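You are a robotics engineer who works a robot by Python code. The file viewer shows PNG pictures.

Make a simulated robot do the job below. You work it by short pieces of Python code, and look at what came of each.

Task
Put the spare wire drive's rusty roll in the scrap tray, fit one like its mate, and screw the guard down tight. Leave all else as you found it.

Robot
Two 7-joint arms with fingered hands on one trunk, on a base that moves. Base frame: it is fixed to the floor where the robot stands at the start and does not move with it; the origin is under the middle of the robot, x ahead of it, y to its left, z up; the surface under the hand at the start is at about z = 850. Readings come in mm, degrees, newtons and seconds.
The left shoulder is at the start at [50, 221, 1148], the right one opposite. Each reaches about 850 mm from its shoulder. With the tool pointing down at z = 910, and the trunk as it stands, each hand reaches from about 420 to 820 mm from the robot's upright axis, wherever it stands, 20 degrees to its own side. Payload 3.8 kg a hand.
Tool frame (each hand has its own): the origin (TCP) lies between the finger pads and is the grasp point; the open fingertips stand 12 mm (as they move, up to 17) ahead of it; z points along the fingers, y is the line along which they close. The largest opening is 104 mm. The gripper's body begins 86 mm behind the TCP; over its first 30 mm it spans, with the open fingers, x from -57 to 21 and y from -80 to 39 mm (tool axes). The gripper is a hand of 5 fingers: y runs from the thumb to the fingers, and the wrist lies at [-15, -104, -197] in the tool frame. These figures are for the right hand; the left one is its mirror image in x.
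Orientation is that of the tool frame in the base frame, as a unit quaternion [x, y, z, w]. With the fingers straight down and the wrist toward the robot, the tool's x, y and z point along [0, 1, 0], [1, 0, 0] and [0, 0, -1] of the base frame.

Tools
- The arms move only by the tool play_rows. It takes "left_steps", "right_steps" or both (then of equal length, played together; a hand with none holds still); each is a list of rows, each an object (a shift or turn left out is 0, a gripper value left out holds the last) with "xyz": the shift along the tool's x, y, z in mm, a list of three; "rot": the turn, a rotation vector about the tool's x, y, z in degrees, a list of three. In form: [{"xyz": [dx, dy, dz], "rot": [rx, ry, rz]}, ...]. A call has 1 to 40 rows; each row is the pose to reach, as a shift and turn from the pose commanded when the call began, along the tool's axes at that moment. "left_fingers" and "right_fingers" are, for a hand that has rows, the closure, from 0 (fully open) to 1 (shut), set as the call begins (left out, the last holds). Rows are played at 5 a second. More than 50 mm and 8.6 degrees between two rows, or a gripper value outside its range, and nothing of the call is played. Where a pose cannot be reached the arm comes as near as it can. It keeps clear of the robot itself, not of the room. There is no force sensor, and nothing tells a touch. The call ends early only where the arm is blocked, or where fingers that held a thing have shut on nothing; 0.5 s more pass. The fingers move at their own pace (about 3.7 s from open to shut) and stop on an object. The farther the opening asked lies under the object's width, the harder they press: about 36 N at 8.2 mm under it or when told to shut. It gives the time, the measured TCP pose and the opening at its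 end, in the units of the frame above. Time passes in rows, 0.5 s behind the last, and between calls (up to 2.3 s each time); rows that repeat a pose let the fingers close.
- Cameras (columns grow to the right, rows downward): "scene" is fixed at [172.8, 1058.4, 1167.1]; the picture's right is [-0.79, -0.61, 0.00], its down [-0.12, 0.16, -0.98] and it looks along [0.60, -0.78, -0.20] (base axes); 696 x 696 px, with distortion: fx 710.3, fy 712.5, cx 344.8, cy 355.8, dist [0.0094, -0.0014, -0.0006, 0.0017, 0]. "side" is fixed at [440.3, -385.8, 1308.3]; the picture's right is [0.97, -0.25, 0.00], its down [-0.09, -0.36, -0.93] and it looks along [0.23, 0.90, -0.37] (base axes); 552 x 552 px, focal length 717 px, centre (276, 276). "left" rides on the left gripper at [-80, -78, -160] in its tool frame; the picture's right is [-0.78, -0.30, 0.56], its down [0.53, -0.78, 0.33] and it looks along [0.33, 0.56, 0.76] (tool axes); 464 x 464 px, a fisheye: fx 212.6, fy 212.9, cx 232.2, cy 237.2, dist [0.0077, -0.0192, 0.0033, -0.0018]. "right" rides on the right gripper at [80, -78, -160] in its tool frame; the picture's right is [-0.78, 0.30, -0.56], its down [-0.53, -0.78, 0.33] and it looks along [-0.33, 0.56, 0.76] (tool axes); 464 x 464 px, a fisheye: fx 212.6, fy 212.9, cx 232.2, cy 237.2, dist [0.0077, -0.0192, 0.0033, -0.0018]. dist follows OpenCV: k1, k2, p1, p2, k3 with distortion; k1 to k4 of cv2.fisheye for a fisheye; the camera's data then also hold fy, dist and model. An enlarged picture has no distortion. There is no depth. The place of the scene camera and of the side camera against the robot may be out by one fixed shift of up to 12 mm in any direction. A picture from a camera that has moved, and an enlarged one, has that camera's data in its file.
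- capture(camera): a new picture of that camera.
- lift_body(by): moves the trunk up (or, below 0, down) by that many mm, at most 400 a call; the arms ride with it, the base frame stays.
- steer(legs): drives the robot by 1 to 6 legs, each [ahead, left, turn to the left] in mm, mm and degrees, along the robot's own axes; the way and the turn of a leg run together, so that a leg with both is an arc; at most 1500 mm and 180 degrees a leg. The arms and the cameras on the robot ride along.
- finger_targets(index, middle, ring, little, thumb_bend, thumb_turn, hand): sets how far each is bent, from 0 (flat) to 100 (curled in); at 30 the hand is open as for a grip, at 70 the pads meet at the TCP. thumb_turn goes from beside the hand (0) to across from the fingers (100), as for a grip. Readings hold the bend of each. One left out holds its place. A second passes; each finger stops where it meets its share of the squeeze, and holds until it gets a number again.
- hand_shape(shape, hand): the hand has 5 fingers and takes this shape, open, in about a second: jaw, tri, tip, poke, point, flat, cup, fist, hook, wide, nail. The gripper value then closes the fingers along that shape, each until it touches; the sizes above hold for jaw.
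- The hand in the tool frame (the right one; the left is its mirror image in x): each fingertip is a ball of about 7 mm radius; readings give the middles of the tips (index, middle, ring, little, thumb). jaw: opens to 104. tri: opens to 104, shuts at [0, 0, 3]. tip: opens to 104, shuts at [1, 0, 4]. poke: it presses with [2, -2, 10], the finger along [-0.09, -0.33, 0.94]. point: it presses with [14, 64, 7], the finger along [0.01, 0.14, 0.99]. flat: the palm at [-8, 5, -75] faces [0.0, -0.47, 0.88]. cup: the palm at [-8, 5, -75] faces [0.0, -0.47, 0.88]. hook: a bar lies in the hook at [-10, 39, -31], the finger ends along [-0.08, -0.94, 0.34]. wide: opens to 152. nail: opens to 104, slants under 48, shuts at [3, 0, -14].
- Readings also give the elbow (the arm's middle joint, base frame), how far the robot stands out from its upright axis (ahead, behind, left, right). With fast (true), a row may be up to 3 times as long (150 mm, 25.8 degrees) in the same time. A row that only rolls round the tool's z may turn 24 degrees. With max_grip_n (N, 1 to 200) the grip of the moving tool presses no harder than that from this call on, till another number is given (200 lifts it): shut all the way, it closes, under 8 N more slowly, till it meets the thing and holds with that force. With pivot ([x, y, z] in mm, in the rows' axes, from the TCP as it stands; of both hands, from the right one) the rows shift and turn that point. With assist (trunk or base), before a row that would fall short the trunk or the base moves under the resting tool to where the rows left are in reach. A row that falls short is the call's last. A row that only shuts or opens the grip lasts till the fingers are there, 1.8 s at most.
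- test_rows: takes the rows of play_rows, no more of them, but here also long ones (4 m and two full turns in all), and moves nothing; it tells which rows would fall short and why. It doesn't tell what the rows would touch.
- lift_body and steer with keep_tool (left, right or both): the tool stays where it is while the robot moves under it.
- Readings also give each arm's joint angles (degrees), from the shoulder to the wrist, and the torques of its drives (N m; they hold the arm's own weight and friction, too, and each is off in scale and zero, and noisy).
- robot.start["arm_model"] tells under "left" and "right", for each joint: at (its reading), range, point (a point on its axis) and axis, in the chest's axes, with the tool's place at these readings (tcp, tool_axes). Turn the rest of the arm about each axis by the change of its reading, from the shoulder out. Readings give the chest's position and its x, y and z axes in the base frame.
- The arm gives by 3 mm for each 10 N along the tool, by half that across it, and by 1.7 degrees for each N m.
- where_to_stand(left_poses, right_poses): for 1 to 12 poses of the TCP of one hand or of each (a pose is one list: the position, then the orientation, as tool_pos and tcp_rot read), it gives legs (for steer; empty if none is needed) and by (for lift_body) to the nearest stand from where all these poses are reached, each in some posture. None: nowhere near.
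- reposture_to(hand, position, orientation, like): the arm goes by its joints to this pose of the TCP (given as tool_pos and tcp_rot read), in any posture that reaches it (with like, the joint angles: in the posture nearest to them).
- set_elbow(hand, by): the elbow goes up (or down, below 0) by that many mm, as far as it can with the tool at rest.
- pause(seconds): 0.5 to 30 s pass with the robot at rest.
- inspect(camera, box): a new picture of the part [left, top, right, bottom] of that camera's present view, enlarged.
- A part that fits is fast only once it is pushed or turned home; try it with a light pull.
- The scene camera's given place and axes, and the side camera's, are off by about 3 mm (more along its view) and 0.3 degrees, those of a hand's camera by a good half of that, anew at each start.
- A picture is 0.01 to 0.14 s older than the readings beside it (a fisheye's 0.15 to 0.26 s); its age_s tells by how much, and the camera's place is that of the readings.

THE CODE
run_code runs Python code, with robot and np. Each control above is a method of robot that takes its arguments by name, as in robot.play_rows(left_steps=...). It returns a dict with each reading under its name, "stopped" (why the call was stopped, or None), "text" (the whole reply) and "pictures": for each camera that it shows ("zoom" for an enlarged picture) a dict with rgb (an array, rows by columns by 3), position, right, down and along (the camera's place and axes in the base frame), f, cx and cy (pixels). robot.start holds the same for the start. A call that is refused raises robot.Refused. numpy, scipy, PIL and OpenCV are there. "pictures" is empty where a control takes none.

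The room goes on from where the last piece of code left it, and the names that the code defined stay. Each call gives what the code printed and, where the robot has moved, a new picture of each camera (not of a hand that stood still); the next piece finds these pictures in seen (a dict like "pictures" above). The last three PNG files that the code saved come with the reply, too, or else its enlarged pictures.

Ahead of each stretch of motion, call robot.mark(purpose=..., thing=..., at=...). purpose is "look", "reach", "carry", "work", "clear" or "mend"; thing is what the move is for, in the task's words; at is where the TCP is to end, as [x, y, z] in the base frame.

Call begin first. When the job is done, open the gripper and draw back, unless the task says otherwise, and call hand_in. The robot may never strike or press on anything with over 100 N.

Request:
begin()

```text
The code runs in /workdir/runs/start0.
time: 0.0
left_tool_pos: [417.7, 426.0, 1089.2]
left_tcp_rot: [0.707, 0.708, -0.001, 0.0]
left_gripper_width: 103.8
left_shape: jaw
left_bend: [30.0, 30.0, 30.0, 30.0, 30.0, 97.0]
left_fingertips: [[-5.9, 58.3, 3.4], [11.3, 58.6, 4.2], [28.6, 59.8, 0.1], [42.8, 57.4, -18.4], [0.3, -59.0, 1.9]]
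left_joint angles: [20.1, 63.9, 30.4, 118.4, 70.4, -103.5, 13.8]
left_joint torques: [7.06, 10.07, 5.92, 1.87, -0.17, 0.78, 0.12]
left_elbow: [98.0, 490.2, 1040.5]
right_tool_pos: [478.6, 59.0, 1127.6]
right_tcp_rot: [0.707, 0.707, 0.001, 0.0]
right_gripper_width: 103.6
right_shape: jaw
right_bend: [30.0, 30.0, 30.0, 30.0, 30.0, 97.0]
right_fingertips: [[6.2, 58.0, 2.6], [-9.9, 59.1, 3.7], [-28.1, 59.2, -0.8], [-43.4, 56.8, -18.8], [0.9, -59.0, 2.2]]
right_joint angles: [104.3, 12.1, -66.9, 97.6, -119.1, 107.6, -105.3]
right_joint torques: [13.59, 0.42, 6.82, -0.44, -0.7, -0.19, 0.06]
right_elbow: [336.2, -257.8, 1193.2]
trunk travel left (down, up): [-226.0, 230.0]
robot x, y, heading: [0.5, -2.2, -0.1]
stands out: [554.0, 316.0, 560.0, 320.0]
chest position: [11.5, 0.2, 1153.2]
chest axes: [[0.9902, 0.0, -0.1396], [0.0, 1.0, -0.0001], [0.1396, 0.0001, 0.9902]]
at 0 s; pictures: scene, right, left, side
```

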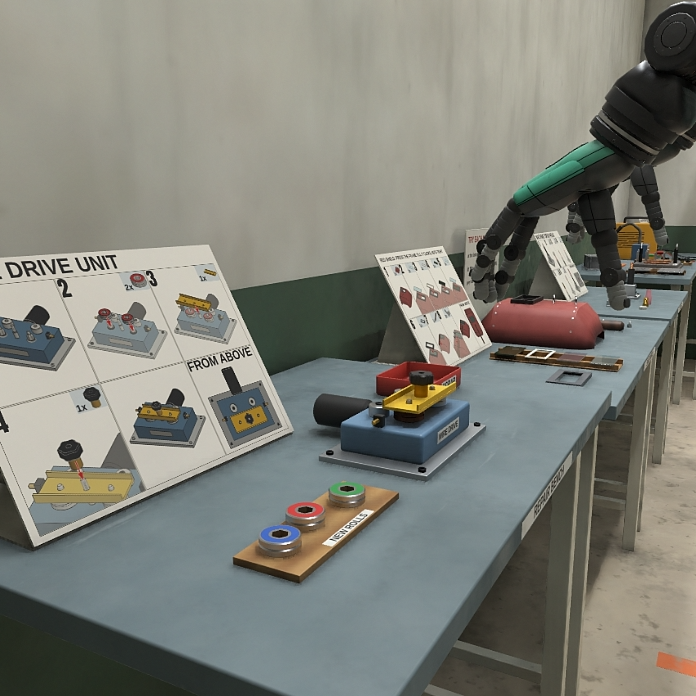

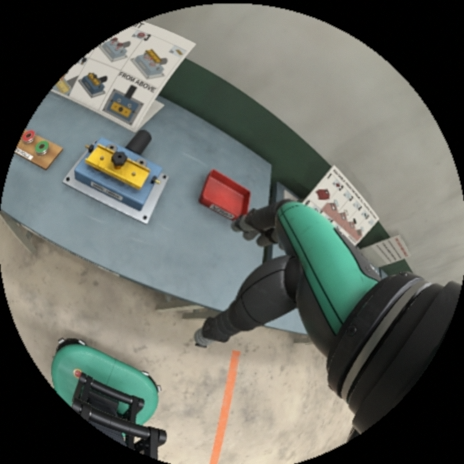

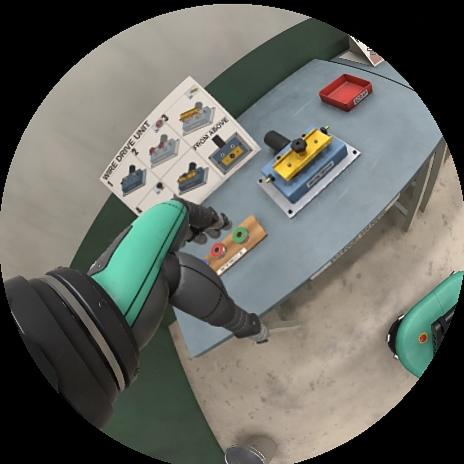

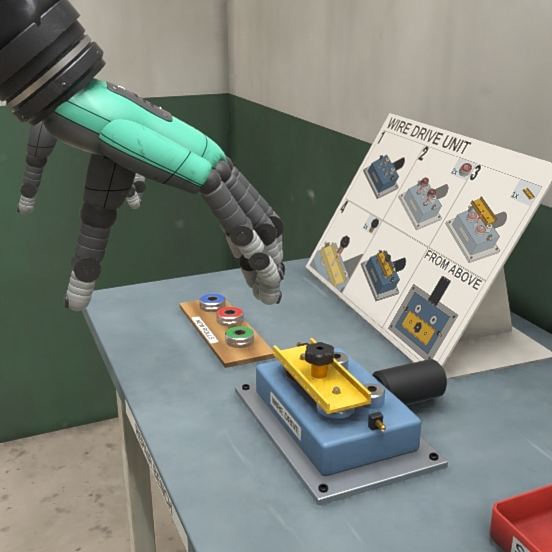

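```python
from PIL import Image
import cv2
def save(p,name): Image.fromarray(p['rgb']).save(name)
def insp(cam,box,name=None):
    r=robot.inspect(camera=cam,box=box); p=r['pictures']['zoom']
    if name: save(p,name)
    return p
z1=insp('scene',[0,240,300,540],'a.png')
z2=insp('side',[240,310,440,510],'b.png')
z3=insp('scene',[320,330,490,500],'c.png')
print({k:v for k,v in z1.items() if k!='rgb'}, z1['rgb'].shape)
print(robot.start.keys()); print(robot.start['arm_model'])
```

```text
{'position': array([ 172.8, 1058.4, 1167.1]), 'right': array([-0.7939, -0.608 ,  0.    ]), 'down': array([-0.1228,  0.1604, -0.9794]), 'along': array([ 0.5955, -0.7776, -0.202 ]), 'f': 1647.5, 'cx': 799.9, 'cy': 268.6, 'age_s': 0.076} (696, 696, 3)
dict_keys(['stopped', 'text', 'time', 'left_tool_pos', 'left_tcp_rot', 'left_gripper_width', 'left_shape', 'left_bend', 'left_fingertips', 'left_joint angles', 'left_joint torques', 'left_elbow', 'right_tool_pos', 'right_tcp_rot', 'right_gripper_width', 'right_shape', 'right_bend', 'right_fingertips', 'right_joint angles', 'right_joint torques', 'right_elbow', 'trunk travel left (down, up)', 'robot x, y, heading', 'stands out', 'chest position', 'chest axes', 'pictures', 'arm_model'])
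{'left': {'at': [20.11, 63.95, 30.43, 118.44, 70.37, -103.49, 13.81], 'range': [[-66.0, 170.0], [-23.0, 147.0], [-147.0, 147.0], [2.0, 144.0], [-164.0, 164.0], [-115.0, 115.0], [-172.0, 172.0]], 'point': [[39.7, 151.9, 0.2], [39.7, 221.0, 0.3], [52.9, 299.7, -35.9], [103.1, 489.9, -98.7], [169.0, 492.0, -11.8], [281.0, 440.2, 173.9], [319.9, 440.2, 135.1]], 'axis': [[0.0, -1.0, -0.0001], [0.9389, 0.0, 0.3441], [-0.1511, -0.8984, 0.4123], [0.7421, -0.3786, -0.5531], [-0.5022, 0.2323, -0.8329], [-0.1687, -0.971, -0.1691], [-0.7076, -0.0001, 0.7066]], 'slides': [False, False, False, False, False, False, False], 'tcp': [412.0, 425.2, -6.8], 'tool_axes': [[0.0001, 1.0, 0.0002], [0.9902, -0.0001, 0.1398], [0.1398, 0.0002, -0.9902]]}, 'right': {'at': [104.31, 12.06, -66.9, 97.57, -119.07, 107.63, -105.3], 'range': [[-66.0, 170.0], [-23.0, 147.0], [-147.0, 147.0], [2.0, 144.0], [-164.0, 164.0], [-115.0, 115.0], [-172.0, 172.0]], 'point': [[39.7, -152.2, 0.2], [39.7, -221.2, 0.2], [122.7, -239.6, 21.4], [319.0, -255.7, 83.5], [343.3, -161.8, 133.4], [335.2, 43.2, 220.9], [374.1, 43.2, 182.0]], 'axis': [[0.0, -1.0, -0.0001], [0.2474, 0.0001, -0.9689], [0.9475, -0.209, 0.2419], [-0.307, -0.3838, 0.8709], [-0.0364, 0.9192, 0.3922], [-0.682, 0.264, -0.6821], [0.7072, 0.0003, -0.707]], 'slides': [False, False, False, False, False, False, False], 'tcp': [466.1, 58.2, 40.1], 'tool_axes': [[-0.0001, 1.0, 0.0003], [0.9903, 0.0001, 0.1393], [0.1393, 0.0003, -0.9903]]}}
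at 0 s; pictures: a.png, b.png, c.png
```

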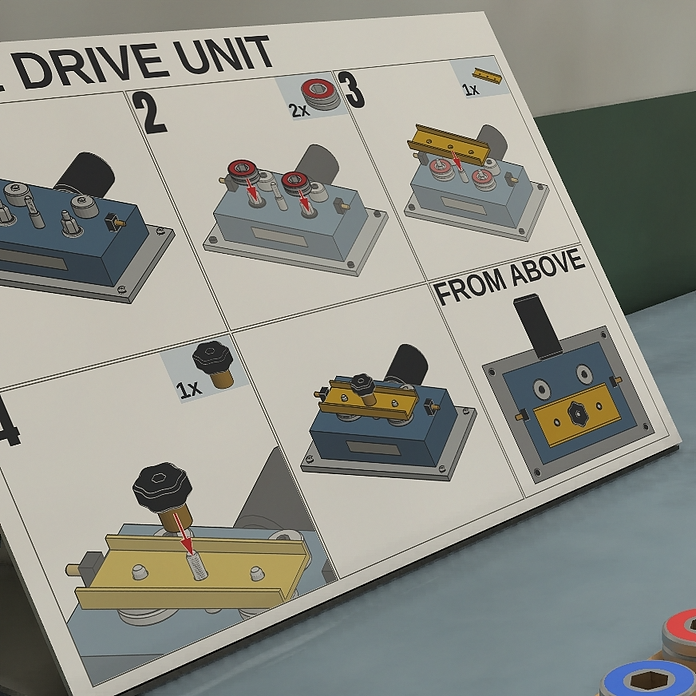

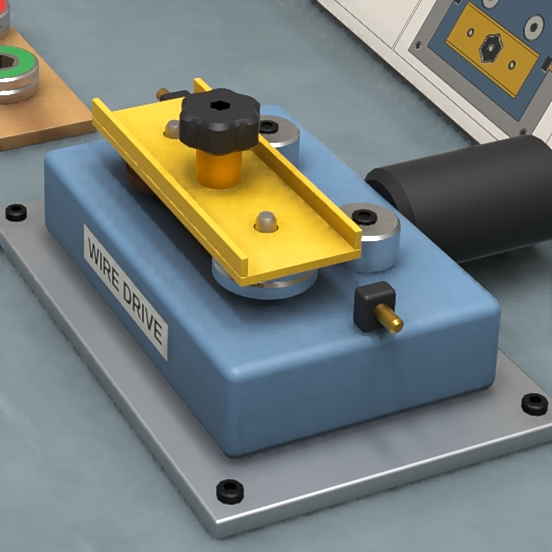

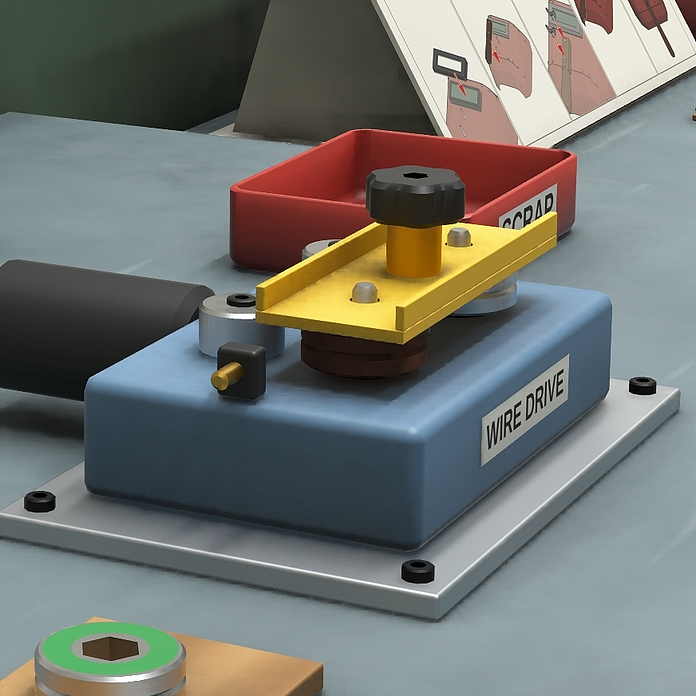

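```python
z4=insp('side',[360,140,520,300],'a.png')
z5=insp('side',[170,270,290,390],'b.png')
z6=insp('scene',[230,440,400,610],'c.png')
```

```text
at 0 s; pictures: a.png, b.png, c.png
```

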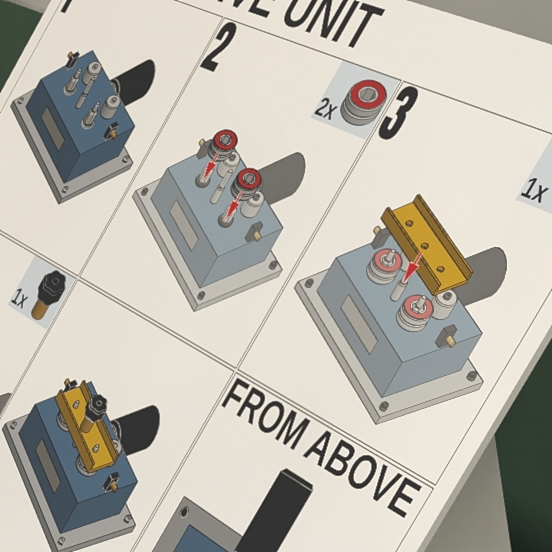

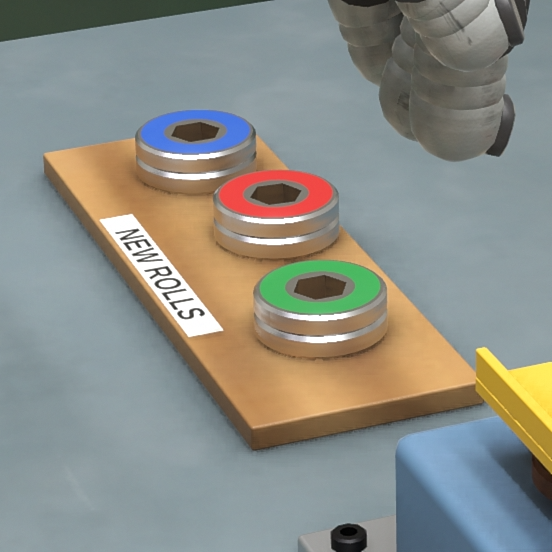

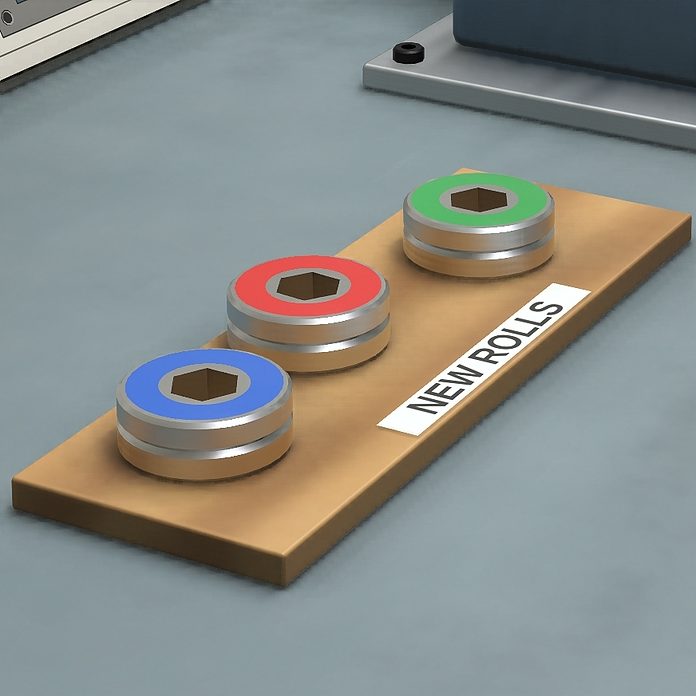

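```python
z7=insp('left',[250,110,370,230],'a.png')
z8=insp('right',[55,115,175,235],'b.png')
z9=insp('left',[190,200,280,290],'c.png')
```

```text
at 0 s; pictures: a.png, b.png, c.png
```

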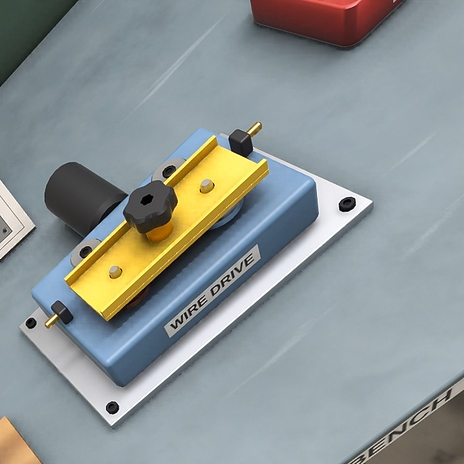

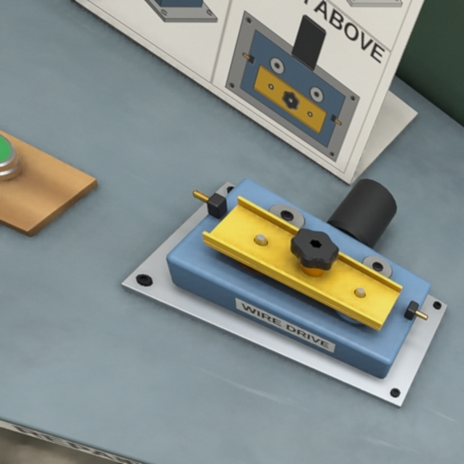

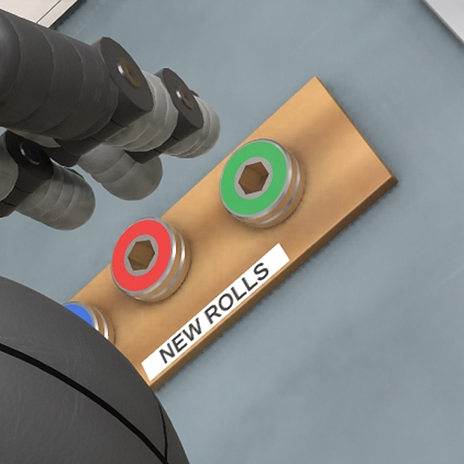

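```python
from scipy.spatial.transform import Rotation as Rot
from scipy.optimize import least_squares
np.set_printoptions(precision=2,suppress=True,linewidth=150)
def ray(p,uv):
    d=np.array(p['along'])+np.array(p['right'])*(uv[0]-p['cx'])/p['f']+np.array(p['down'])*(uv[1]-p['cy'])/p.get('fy',p['f'])
    return np.array(p['position'],float),d/np.linalg.norm(d)
def proj(p,X):
    d=np.array(X,float)-p['position']; z=d@p['along']
    return np.stack([p['cx']+p['f']*(d@p['right'])/z,p['cy']+p.get('fy',p['f'])*(d@p['down'])/z],-1)
def tri(obs):
    A=np.zeros((3,3));b=np.zeros(3)
    for p,uv in obs:
        o,d=ray(p,uv);M=np.eye(3)-np.outer(d,d);A+=M;b+=M@o
    X=np.linalg.solve(A,b)
    res=[]
    for p,uv in obs:
        o,d=ray(p,uv);res.append(np.linalg.norm(np.cross(X-o,d)))
    return X,np.array(res)
def onz(p,uv,z):
    o,d=ray(p,uv);return o+d*(z-o[2])/d[2]
pts={'knob':[(z2,(220,104)),(z3,(415,175)),(z7,(147,200)),(z8,(315,244))],
'pinL':[(z2,(173,122)),(z3,(365,284)),(z7,(114,270)),(z8,(261,238))],
'pinR':[(z2,(266,214)),(z3,(458,229)),(z7,(206,184)),(z8,(360,292))],
'sFL':[(z2,(16,209)),(z3,(417,565)),(z7,(112,407)),(z8,(145,280)),(z5,(348,533))],
'sFR':[(z2,(230,487)),(z3,(642,381)),(z7,(347,204)),(z8,(395,393))],
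'sBR':[(z2,(535,400)),(z8,(437,305))],
'sBL':[(z3,(39,497)),(z7,(30,323)),(z8,(230,189)),(z6,(408,47))],
'green':[(z5,(320,286)),(z6,(479,199)),(z9,(253,177))],
'red':[(z5,(276,193)),(z6,(308,285)),(z9,(141,255))],
'blue':[(z5,(196,131)),(z6,(204,384))]}
for k,o in pts.items(): print(k,*tri(o))
print({k:v for k,v in z7.items() if k!='rgb'})
```

```text
knob [652.31 271.21 952.8 ] [5.66 4.12 1.79 3.66]
pinL [645.53 310.23 925.89] [5.31 3.77 2.16 3.04]
pinR [658.45 231.65 925.17] [5.74 4.38 2.2  3.88]
sFL [591.81 365.1  861.  ] [3.71 4.42 2.72 4.23 3.64]
sFR [623.55 161.31 860.77] [5.6  4.86 2.24 4.  ]
sBR [757.93 186.33 851.  ] [2.39 2.39]
sBL [710.46 388.14 866.45] [0.27 0.53 0.47 0.17]
green [609.68 488.3  872.65] [3.8  2.79 3.57]
red [609.47 556.96 872.74] [3.94 2.47 3.7 ]
blue [595.48 607.43 872.29] [1.13 1.13]
{'position': array([ 338.4,  344.7, 1249.5]), 'right': array([-0.3 , -0.78, -0.56]), 'down': array([-0.78,  0.53, -0.33]), 'along': array([ 0.56,  0.34, -0.76]), 'f': 568.6, 'cx': -48.0, 'cy': 477.3, 'age_s': 0.226}
at 0 s; pictures: none, as the robot has not moved
```

```python
k1=insp('side',[268,325,378,435],'a.png')
k2=insp('scene',[362,345,478,461],'b.png')
k3=insp('left',[268,120,338,190],'c.png')
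k4=insp('right',[82,130,154,202],'d.png')
Image.fromarray(np.hstack([cv2.resize(k['rgb'],None,fx=2,fy=2,interpolation=cv2.INTER_CUBIC) for k in (k3,k4)])).save('c.png')
import os; os.remove('d.png')
```

```text
at 0 s; pictures: a.png, b.png, c.png
```

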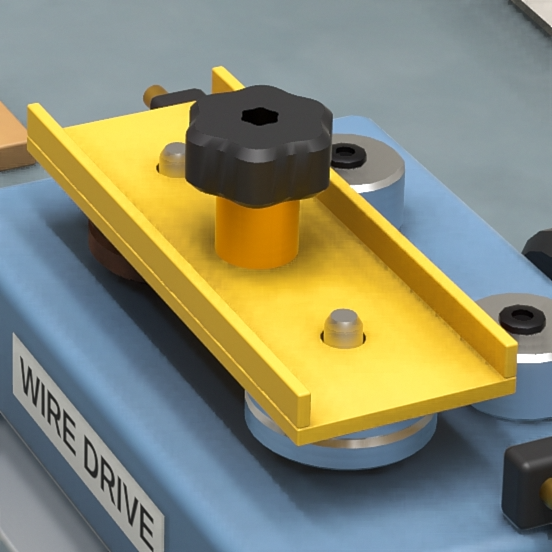

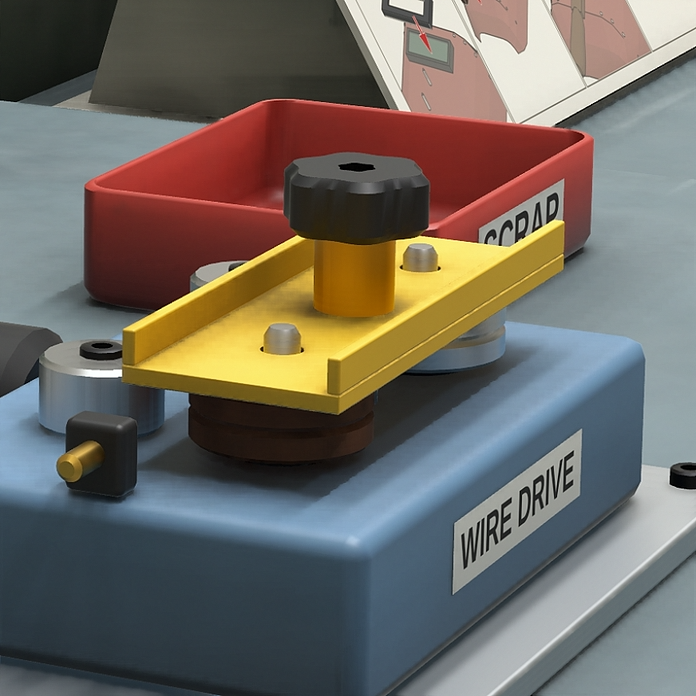

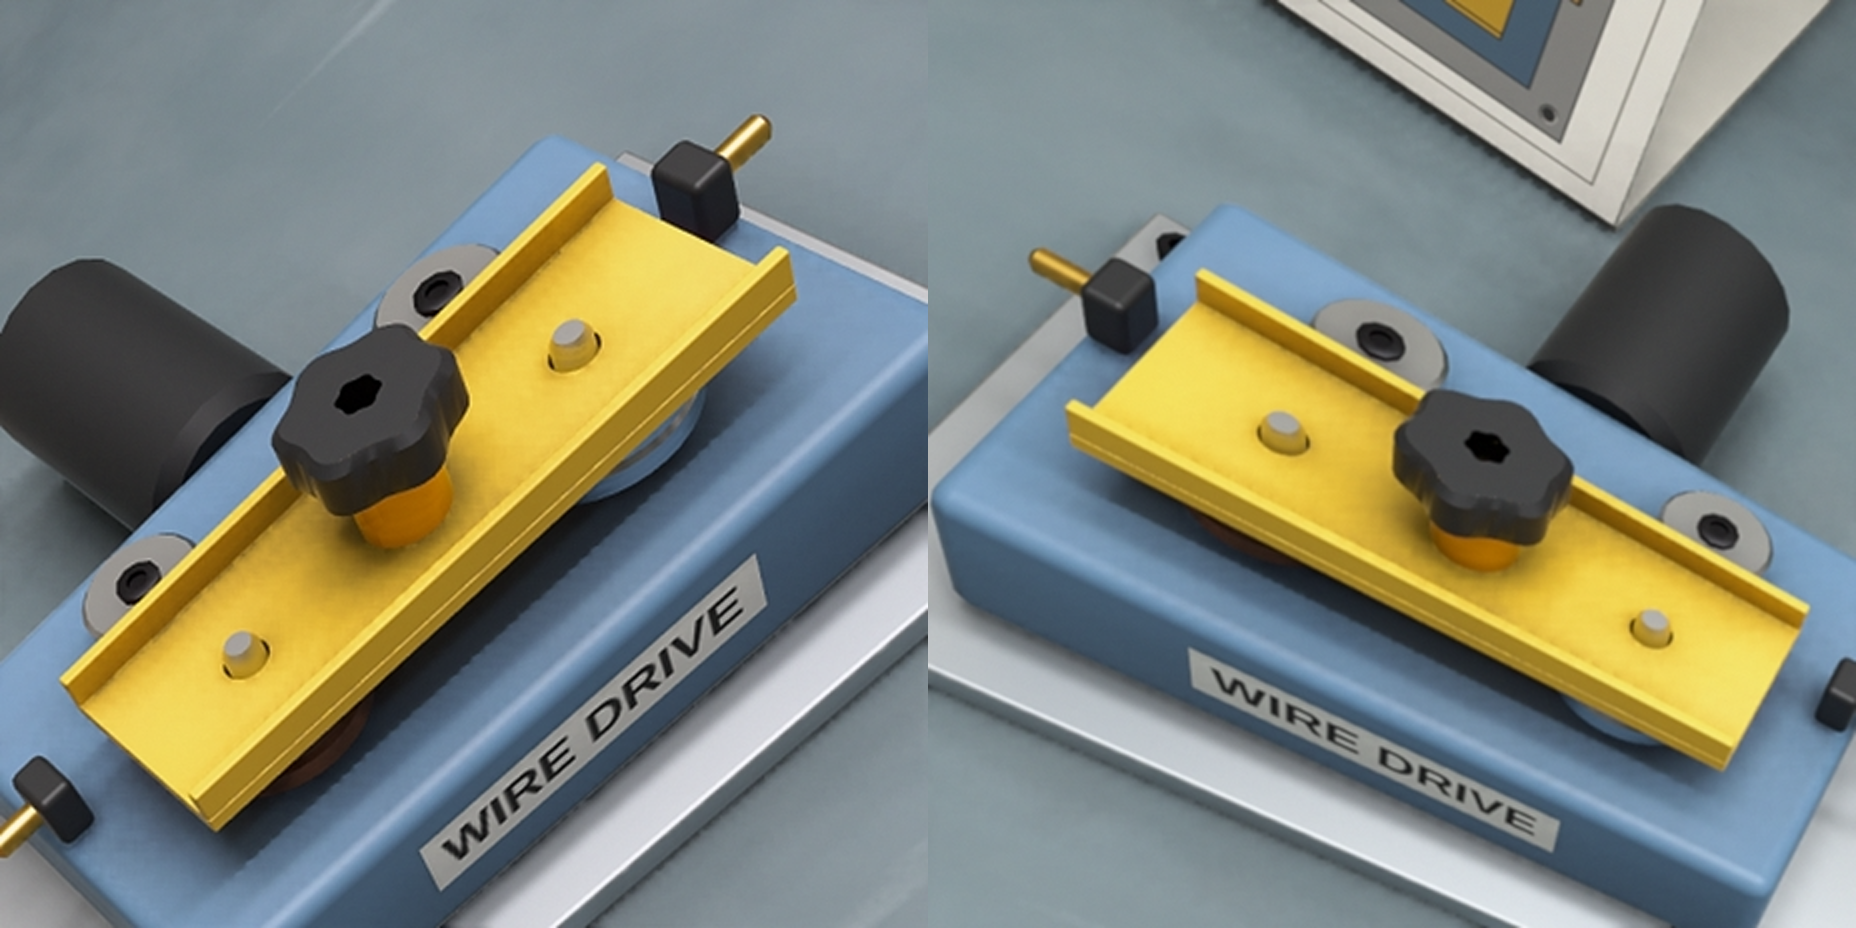

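```python
for p,c in [(z2,'side'),(z5,'side'),(k1,'side'),(z3,'scene'),(z6,'scene'),(k2,'scene'),(z7,'left'),(z9,'left'),(k3,'left'),(z8,'right'),(k4,'right')]: p['cam']=c
def insp(cam,box,name=None):
    r=robot.inspect(camera=cam,box=[int(round(b)) for b in box]); p=r['pictures']['zoom']; p['cam']=cam
    if name: save(p,name)
    return p
L=lambda u,v:(k3,((u-.5)/2,(v-.5)/2)); Rr=lambda u,v:(k4,((u-928-.5)/2,(v-.5)/2))
pts['knob']=[(k1,(259.5,116)),(k2,(356,166)),L(357,395),Rr(1486,446)]
pts['pinL']=[(k1,(177,147)),(k2,(282,327)),L(240,645),Rr(1283,423)]
pts['pinR']=[(k1,(343,314)),(k2,(420,247)),L(571,332),Rr(1653,620)]
pts['gFL']=[(k1,(33,104)),(k2,(333,361)),L(196,799),Rr(1071,404)]
pts['gFR']=[(k1,(304,396)),(k2,(560,222)),L(785,250),Rr(1731,746)]
pts['gBL']=[(k1,(218,68)),(k2,(128,329)),L(66,679),Rr(1200,272)]
pts['gBR']=[(k1,(511,346)),L(601,165),Rr(1807,608)]
pts['idL']=[(k1,(347,150)),(k2,(101,345)),L(138,581),Rr(1380,340)]
pts['idR']=[(k1,(522,314)),L(437,291),Rr(1718,529)]
CAMS=['scene','side','left','right']
cal=np.zeros(27)
def corr(p,c=None):
    c=cal if c is None else c
    i=CAMS.index(p['cam']); t=c[3+6*i:6+6*i]; r=c[6+6*i:9+6*i]
    M=np.stack([p['right'],p['down'],p['along']],1)
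    M2=M@Rot.from_rotvec(np.radians(r)).as_matrix()
    q=dict(p); q['position']=p['position']+M@t+(c[:3] if i<2 else 0)
    q['right'],q['down'],q['along']=M2.T
    return q
def bundle(extra=None):
    global cal,P
    names=list(pts)
    X0=np.array([tri([(corr(p),uv) for p,uv in pts[n]])[0] for n in names])
    sig=np.array([6]*3+[2,2,3,.2,.2,.2]*2+[1.1,1.1,1.6,.11,.11,.11]*2)
    def f(x):
        c=x[:27];X=x[27:].reshape(-1,3);r=[c/sig]
        cache={}
        for n,Xi in zip(names,X):
            for p,uv in pts[n]:
                if id(p) not in cache: cache[id(p)]=corr(p,c)
                q=cache[id(p)]
                d=np.linalg.norm(Xi-q['position'])
                r.append((proj(q,Xi)-uv)/np.hypot(0.8,0.25*q['f']/d))
        D=dict(zip(names,X))
        for grp in [('sFL','sFR','sBR','sBL'),('green','red','blue'),('gFL','gFR','gBL','gBR'),('pinL','pinR'),('idL','idR')]:
            zz=np.array([D[g][2] for g in grp]); r.append((zz-zz.mean())/0.2)
        return np.concatenate(r)
    s=least_squares(f,np.concatenate([cal,X0.ravel()]))
    cal=s.x[:27];P=dict(zip(names,s.x[27:].reshape(-1,3)))
    print('cost',s.cost,len(s.fun));print(cal[:3]);print(cal[3:].reshape(4,6))
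    for n in names: print(n,P[n],tri([(corr(p),uv) for p,uv in pts[n]])[1])
bundle()
```

```text
cost 19.154692444942484 156
[-2.4   8.01 -0.24]
[[-0.22 -0.63 -0.31 -0.17 -0.11 -0.1 ]
 [-0.61  0.4   1.86 -0.1  -0.05  0.02]
 [-0.33  0.44 -0.21 -0.02 -0.    0.03]
 [ 0.62  0.13  1.12 -0.01  0.09 -0.01]]
knob [652.2  273.05 951.46] [0.25 0.16 0.17 0.09]
pinL [645.81 312.24 924.29] [0.16 0.08 0.2  0.13]
pinR [658.3  233.54 924.37] [0.16 0.22 0.22 0.08]
sFL [590.43 367.71 860.12] [0.21 0.36 0.29 0.57 0.23]
sFR [622.9  163.49 860.14] [0.34 0.39 0.5  0.66]
sBR [749.13 183.15 860.15] [0.43 0.43]
sBL [715.72 389.6  860.25] [0.31 0.67 0.55 0.17]
green [608.8  492.82 870.34] [0.11 0.19 0.3 ]
red [608.74 561.88 870.28] [0.13 0.08 0.11]
blue [592.49 617.01 870.2 ] [0.01 0.01]
gFL [618.38 335.78 926.83] [0.25 0.12 0.62 0.5 ]
gFR [639.31 202.31 926.89] [0.18 0.13 0.43 0.45]
gBL [664.92 342.91 927.01] [0.26 0.13 0.26 0.28]
gBR [686.09 209.96 926.91] [0.49 0.19 0.3 ]
idL [688.49 319.03 914.3 ] [0.36 0.13 0.21 0.25]
idR [700.9  240.42 914.33] [0.08 0.13 0.14]
at 0 s; pictures: none, as the robot has not moved
```

```python
t1=insp('right',[180,150,270,240],'a.png')
t2=insp('left',[305,50,385,130],'b.png')
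t3=insp('scene',[180,300,640,696],'c.png')
S=robot.start
def Ryaw(psi,tilt=0):
    R0=np.array([[0,1,0],[1,0,0],[0,0,-1.]]).T
    return Rot.from_euler('z',psi,degrees=True).as_matrix()@R0@Rot.from_euler('x',tilt,degrees=True).as_matrix()
cmd={h:(np.array(S[h+'_tool_pos'],float),Rot.from_quat(S[h+'_tcp_rot']).as_matrix()) for h in ('left','right')}
def rows_from(h,poses):
    p0,R0=cmd[h]
    return [{'xyz':(R0.T@(np.array(p)-p0)).round(3).tolist(),'rot':Rot.from_matrix(R0.T@R).as_rotvec(degrees=True).round(3).tolist()} for p,R in poses]
K=P['knob']
for sgn in (1,-1):
    poses=[(K+[0,0,40],Ryaw(0)),(K+[0,0,-5],Ryaw(0))]+[(K+[0,0,-5],Ryaw(sgn*a)) for a in range(10,180,10)]
    print(robot.test_rows(left_steps=rows_from('left',poses))['text'])
```

```text
left hand would fall short: row 14, 15, 16, 17, 18, 19 (row 14: the arm is stretched; short by 2.0 mm and 10.0 degrees; no clear posture reaches the last pose from here; it does with the base 200.0 mm ahead and 0.0 to the left; with assist the robot looks for a place from which the rows are in reach)
left fingertips at the last pose, as now bent (base frame): [[596.0, 288.0, 944.0], [592.0, 272.0, 943.0], [588.0, 255.0, 947.0], [589.0, 240.0, 966.0], [710.0, 262.0, 945.0]]
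left hand would fall short: row 11, 12, 13, 14, 15, 16, 17, 18, 19 (row 11: the arm is stretched; short by 2.0 mm and 6.0 degrees; no clear posture reaches the last pose from here; it does with the base 200.0 mm ahead and 0.0 to the left; with assist the robot looks for a place from which the rows are in reach)
left fingertips at the last pose, as now bent (base frame): [[594.0, 268.0, 944.0], [596.0, 251.0, 943.0], [598.0, 234.0, 947.0], [603.0, 220.0, 966.0], [710.0, 282.0, 945.0]]
at 0 s; pictures: scene, side, a.png, b.png, c.png
```

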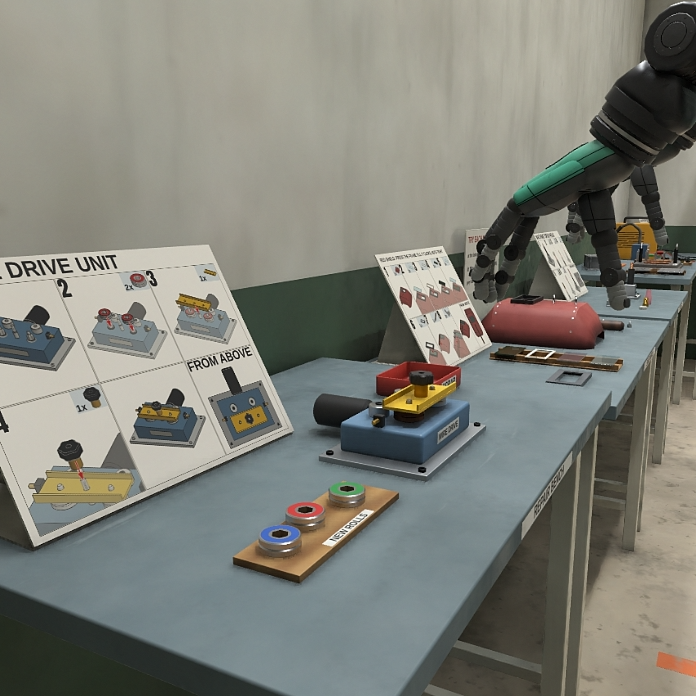

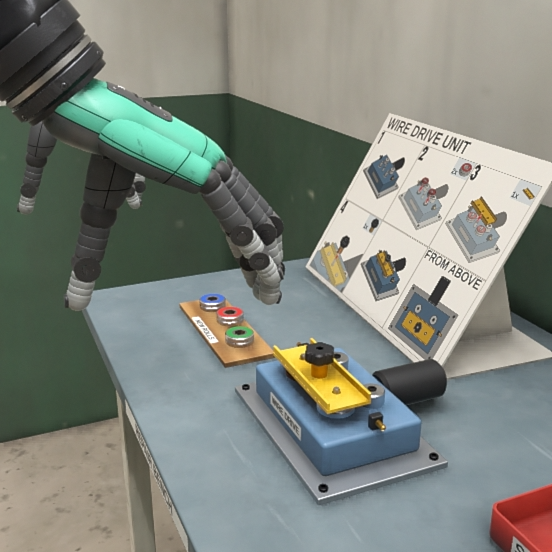

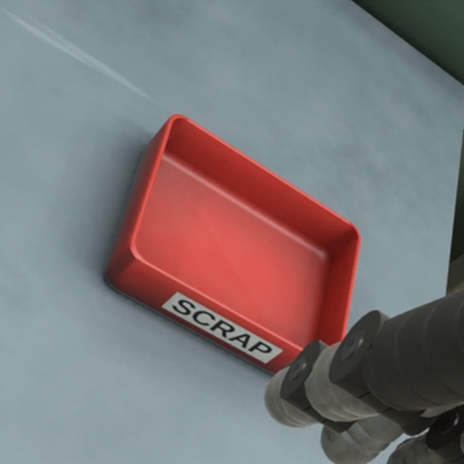

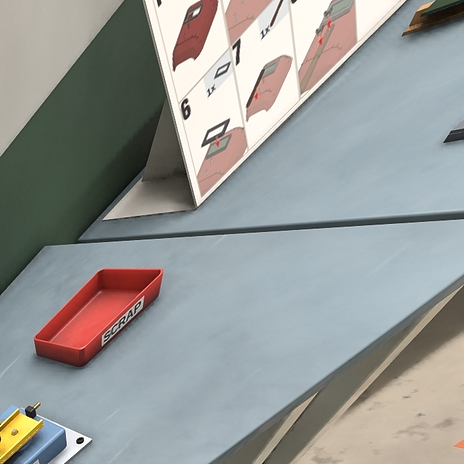

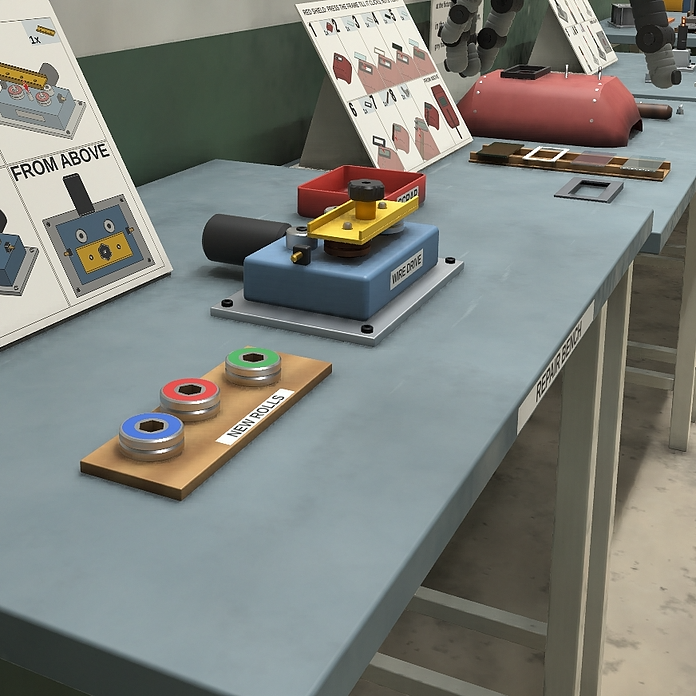

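```python
C=corr
print('tray rim FL',tri([(C(t1),(131,252)),(C(t2),(81,350)),(C(k2),(430,230))][:2]))
print('tray rim BL',tri([(C(t1),(174,116)),(C(t2),(36,338)),(C(k2),(88,183))]))
print('tray rim BR',tri([(C(t1),(359,231)),(C(t2),(101,270)),(C(k2),(268,100))]))
print('tray rim FR',tri([(C(t2),(162,270)),(C(k2),(590,136))]))
# bench height from board / plate bottom corners
print('board top FR',tri([(C(z5),(253,428)),(C(z6),(691,215)),(C(z9),(393,177))]))
print('board bot FR',tri([(C(z5),(254,449)),(C(z6),(691,239)),(C(z9),(398,184))]))
print('plate bot FR',tri([(C(z2),(218,538)),(C(z3),(679,407))]))
for uv in [(653,210),(520,400),(335,690)]: print('edge',onz(C(t3),uv,850))
for uv in [(172,272),(0,345)]: print('sheet',onz(C(t3),uv,850))
for uv in [(211,315),(376,347),(464,268)]: print('plate',onz(C(t3),uv,850))
for uv in [(81,470),(181,499),(332,373)]: print('board',onz(C(t3),uv,850))
def topview(p,c,z,half,s=10):
    q=C(p); n=int(2*half*s)
    g=(np.arange(n)+.5)/s-half
    YY,XX=np.meshgrid(c[1]-g,c[0]-g)   # up=+x, left=+y
    uv=proj(q,np.stack([XX,YY,np.full_like(XX,z)],-1)).astype(np.float32)
    return cv2.remap(p['rgb'],uv[...,0],uv[...,1],cv2.INTER_CUBIC)
ims=[topview(p,K,K[2],25,8) for p in (k1,k2,k3,k4)]
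for im in ims: cv2.circle(im,(200,200),128,(255,0,0),1); cv2.drawMarker(im,(200,200),(255,0,0))
im=np.hstack(ims); Image.fromarray((255*(im/255.)**0.6).astype(np.uint8)).save('a.png')
```

```text
tray rim FL (array([753.25,  73.29, 879.56]), array([0.13, 0.13]))
tray rim BL (array([851.2 ,  89.19, 882.97]), array([0.6 , 1.71, 1.68]))
tray rim BR (array([876.03, -43.1 , 881.67]), array([0.37, 0.42, 0.79]))
tray rim FR (array([771.6 , -56.62, 883.77]), array([1.41, 1.41]))
board top FR (array([577.54, 437.92, 855.66]), array([0.28, 0.07, 0.35]))
board bot FR (array([577.37, 438.57, 848.79]), array([0.59, 0.32, 0.52]))
plate bot FR (array([614.63, 150.83, 849.43]), array([0.41, 0.41]))
edge [ 539.64 -184.55  850.  ]
edge [446.17 400.99 850.  ]
edge [387.76 723.99 850.  ]
sheet [827.25 334.16 850.  ]
sheet [810.69 555.16 850.  ]
plate [723.03 401.92 850.  ]
plate [575.52 378.25 850.  ]
plate [613.12 152.28 850.  ]
board [614.2  656.14 850.  ]
board [544.27 644.85 850.  ]
board [574.83 441.68 850.  ]
at 0 s; pictures: a.png
```

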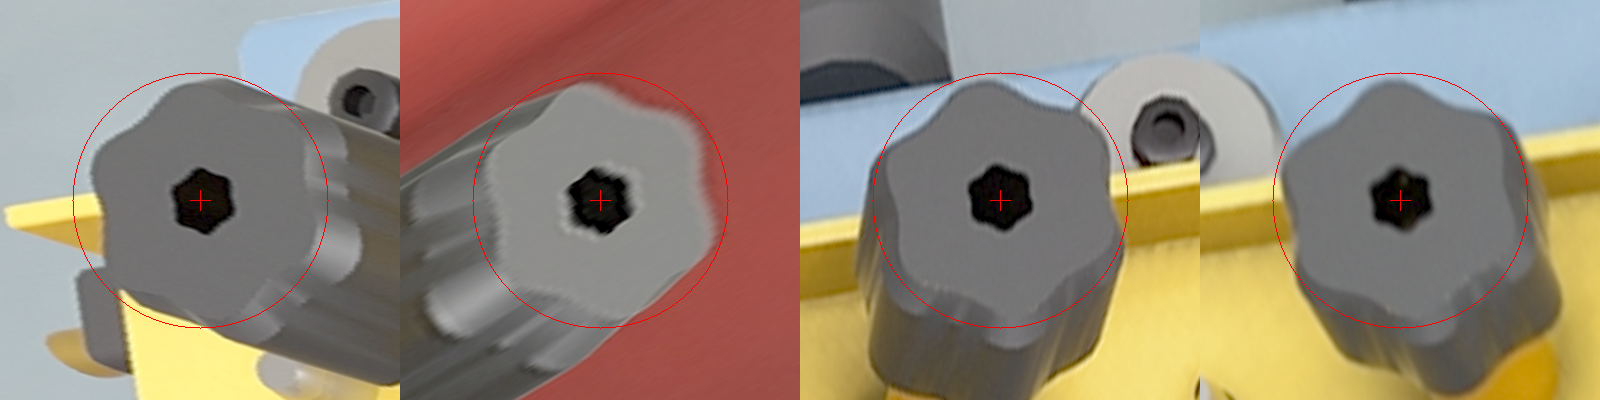

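```python
b1=insp('right',[30,300,200,464],'a.png')
b2=insp('left',[340,250,464,400],'b.png')
sh=np.array([110,40,0])
for sgn in (1,-1):
    poses=[(K-sh+[0,0,40],Ryaw(0)),(K-sh+[0,0,-5],Ryaw(0))]+[(K-sh+[0,0,-5],Ryaw(sgn*a)) for a in range(10,180,10)]
    print(robot.test_rows(left_steps=rows_from('left',poses))['text'])
print(robot.test_rows(left_steps=rows_from('left',[(np.array([700,200,980])-sh,Ryaw(-30)),(np.array([808,20,865])-sh,Ryaw(-30))]))['text'])
print(robot.test_rows(right_steps=rows_from('right',[(K-sh+[0,0,30],Ryaw(9)),(K-sh+[0,0,-30],Ryaw(9))]))['text'])
```

```text
left hand would fall short: row 18, 19 (row 18: joint 3, 7 at its end (1 is at the shoulder); short by 2.0 mm and 7.0 degrees; another posture of the arm reaches the last pose; with assist the robot looks for a place from which the rows are in reach)
left fingertips at the last pose, as now bent (base frame): [[486.0, 249.0, 943.0], [482.0, 232.0, 942.0], [478.0, 215.0, 946.0], [478.0, 200.0, 965.0], [600.0, 222.0, 945.0]]
every row is in reach
left fingertips at the last pose, as now bent (base frame): [[484.0, 228.0, 943.0], [486.0, 211.0, 942.0], [488.0, 195.0, 946.0], [493.0, 180.0, 965.0], [600.0, 243.0, 945.0]]
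every row is in reach
left fingertips at the last pose, as now bent (base frame): [[745.0, -55.0, 862.0], [754.0, -41.0, 861.0], [764.0, -27.0, 865.0], [769.0, -12.0, 884.0], [647.0, 9.0, 863.0]]
every row is in reach
right fingertips at the last pose, as now bent (base frame): [[597.0, 247.0, 919.0], [601.0, 231.0, 918.0], [604.0, 214.0, 922.0], [604.0, 199.0, 941.0], [483.0, 223.0, 920.0]]
at 0 s; pictures: scene, side, a.png, b.png
```

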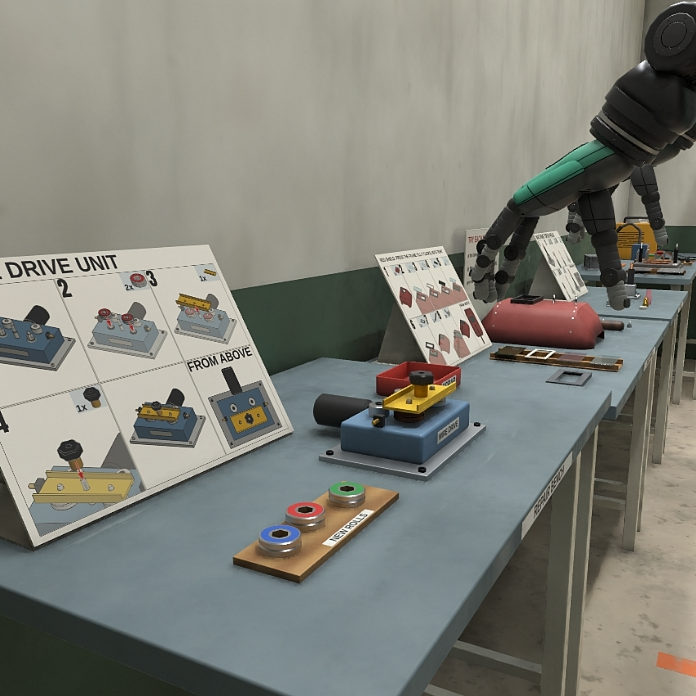

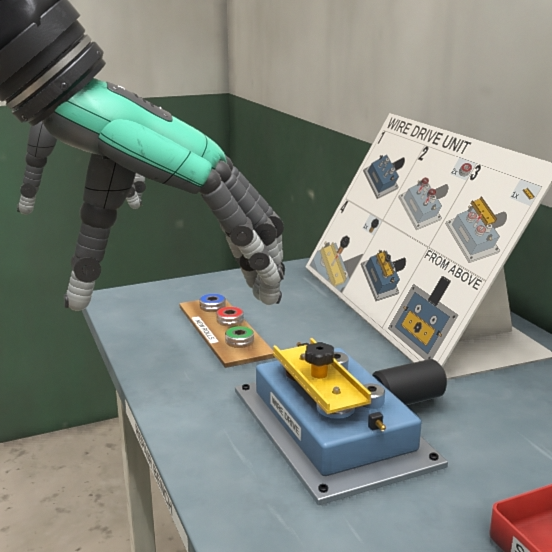

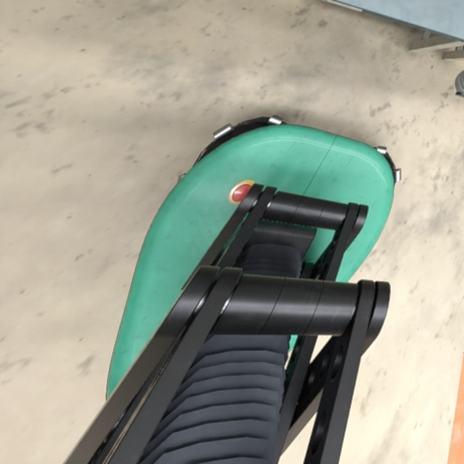

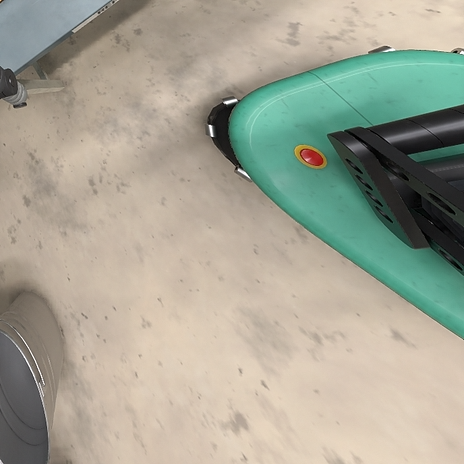

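```python
print('estop',tri([(C(b1),(241,192)),(C(b2),(311,157))]))
print('front seam',tri([(C(b1),(336,137)),(C(b2),(310,71))]))
for uv in [(222,130),(275,120),(384,150),(398,175)]: print(onz(C(b1),uv,100))
for uv in [(208,130),(228,100)]: print(onz(C(b2),uv,100))
print('knee',tri([(C(b1),(256,187)),(C(b2),(333,135))]))
```

```text
estop (array([ 85.29, 141.22, 278.15]), array([0.16, 0.16]))
front seam (array([234.19,   3.47, 261.73]), array([1.89, 1.89]))
[150.14 288.17 100.  ]
[205.18 182.46 100.  ]
[ 207.23 -202.24  100.  ]
[ 148.13 -295.87  100.  ]
[153.78 276.71 100.  ]
[212.68 171.3  100.  ]
knee (array([150.41, 121.78, 445.31]), array([1.37, 1.37]))
at 0 s; pictures: none, as the robot has not moved
```

```python
robot.mark(purpose='reach',thing='guard knob of the wire drive',at=[528,466,1089])
r=robot.steer(legs=[[110,40,0]])
print(r['text'])
r=robot.hand_shape(shape='tri',hand='left')
print(r['text'])
last=r
```

```text
time: 1.9
left_tool_pos: [529.6, 465.6, 1088.6]
left_tcp_rot: [0.707, 0.708, -0.001, -0.001]
left_gripper_width: 103.8
left_shape: jaw
left_bend: [30.0, 30.0, 30.0, 30.0, 30.0, 97.0]
left_fingertips: [[-5.9, 58.3, 3.4], [11.3, 58.6, 4.2], [28.6, 59.8, 0.1], [42.8, 57.4, -18.4], [0.3, -59.0, 1.9]]
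left_joint angles: [20.1, 63.9, 30.4, 118.4, 70.3, -103.4, 13.8]
left_joint torques: [7.45, 10.5, 5.92, 1.64, -0.04, 0.69, 0.13]
left_elbow: [209.3, 530.2, 1039.2]
right_tool_pos: [590.4, 97.3, 1128.0]
right_tcp_rot: [0.707, 0.707, 0.0, -0.001]
right_gripper_width: 103.6
right_shape: jaw
right_bend: [30.0, 30.0, 30.0, 30.0, 30.0, 97.0]
right_fingertips: [[6.2, 58.0, 2.6], [-9.9, 59.1, 3.7], [-28.1, 59.2, -0.8], [-43.4, 56.8, -18.8], [0.9, -59.0, 2.2]]
right_joint angles: [104.3, 12.1, -66.9, 97.6, -119.1, 107.6, -105.3]
right_joint torques: [14.5, 0.29, 7.2, -0.69, -0.61, -0.12, -0.02]
right_elbow: [448.1, -211.3, 1192.8]
trunk travel left (down, up): [-226.0, 230.0]
robot x, y, heading: [107.9, 39.1, -0.1]
stands out: [555.0, 371.0, 561.0, 332.0]
chest position: [121.6, 39.3, 1153.8]
chest axes: [[0.99, -0.0001, -0.1408], [0.0, 1.0, -0.0006], [0.1408, 0.0006, 0.99]]
time: 2.9
left_tool_pos: [527.1, 464.6, 1088.5]
left_tcp_rot: [0.707, 0.708, -0.001, 0.0]
left_gripper_width: 102.2
left_shape: tri
left_bend: [31.0, 30.0, 94.0, 92.0, 30.0, 97.0]
left_fingertips: [[-8.2, 58.3, 2.4], [9.7, 58.9, 3.9], [24.0, -8.0, -53.0], [35.9, -8.8, -55.8], [0.3, -59.0, 1.9]]
left_joint angles: [20.1, 63.9, 30.4, 118.4, 70.3, -103.4, 13.8]
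left_joint torques: [7.12, 9.93, 6.04, 1.84, -0.18, 0.71, 0.07]
left_elbow: [209.3, 530.2, 1039.2]
right_tool_pos: [588.3, 98.4, 1129.0]
right_tcp_rot: [0.707, 0.707, 0.001, 0.0]
right_gripper_width: 103.6
right_shape: jaw
right_bend: [30.0, 30.0, 30.0, 30.0, 30.0, 97.0]
right_fingertips: [[6.2, 58.0, 2.6], [-9.9, 59.1, 3.7], [-28.1, 59.2, -0.8], [-43.4, 56.8, -18.8], [0.9, -59.0, 2.2]]
right_joint angles: [104.3, 12.1, -66.9, 97.6, -119.1, 107.6, -105.3]
right_joint torques: [13.74, -0.03, 6.85, -0.4, -0.63, -0.14, 0.01]
right_elbow: [449.0, -217.0, 1191.7]
trunk travel left (down, up): [-226.0, 230.0]
robot x, y, heading: [107.6, 39.0, -0.1]
stands out: [554.0, 371.0, 560.0, 332.0]
chest position: [121.1, 38.1, 1153.1]
chest axes: [[0.9902, 0.0, -0.1395], [0.0, 1.0, -0.0001], [0.1395, 0.0001, 0.9902]]
at 3 s; pictures: scene, right, left, side
```

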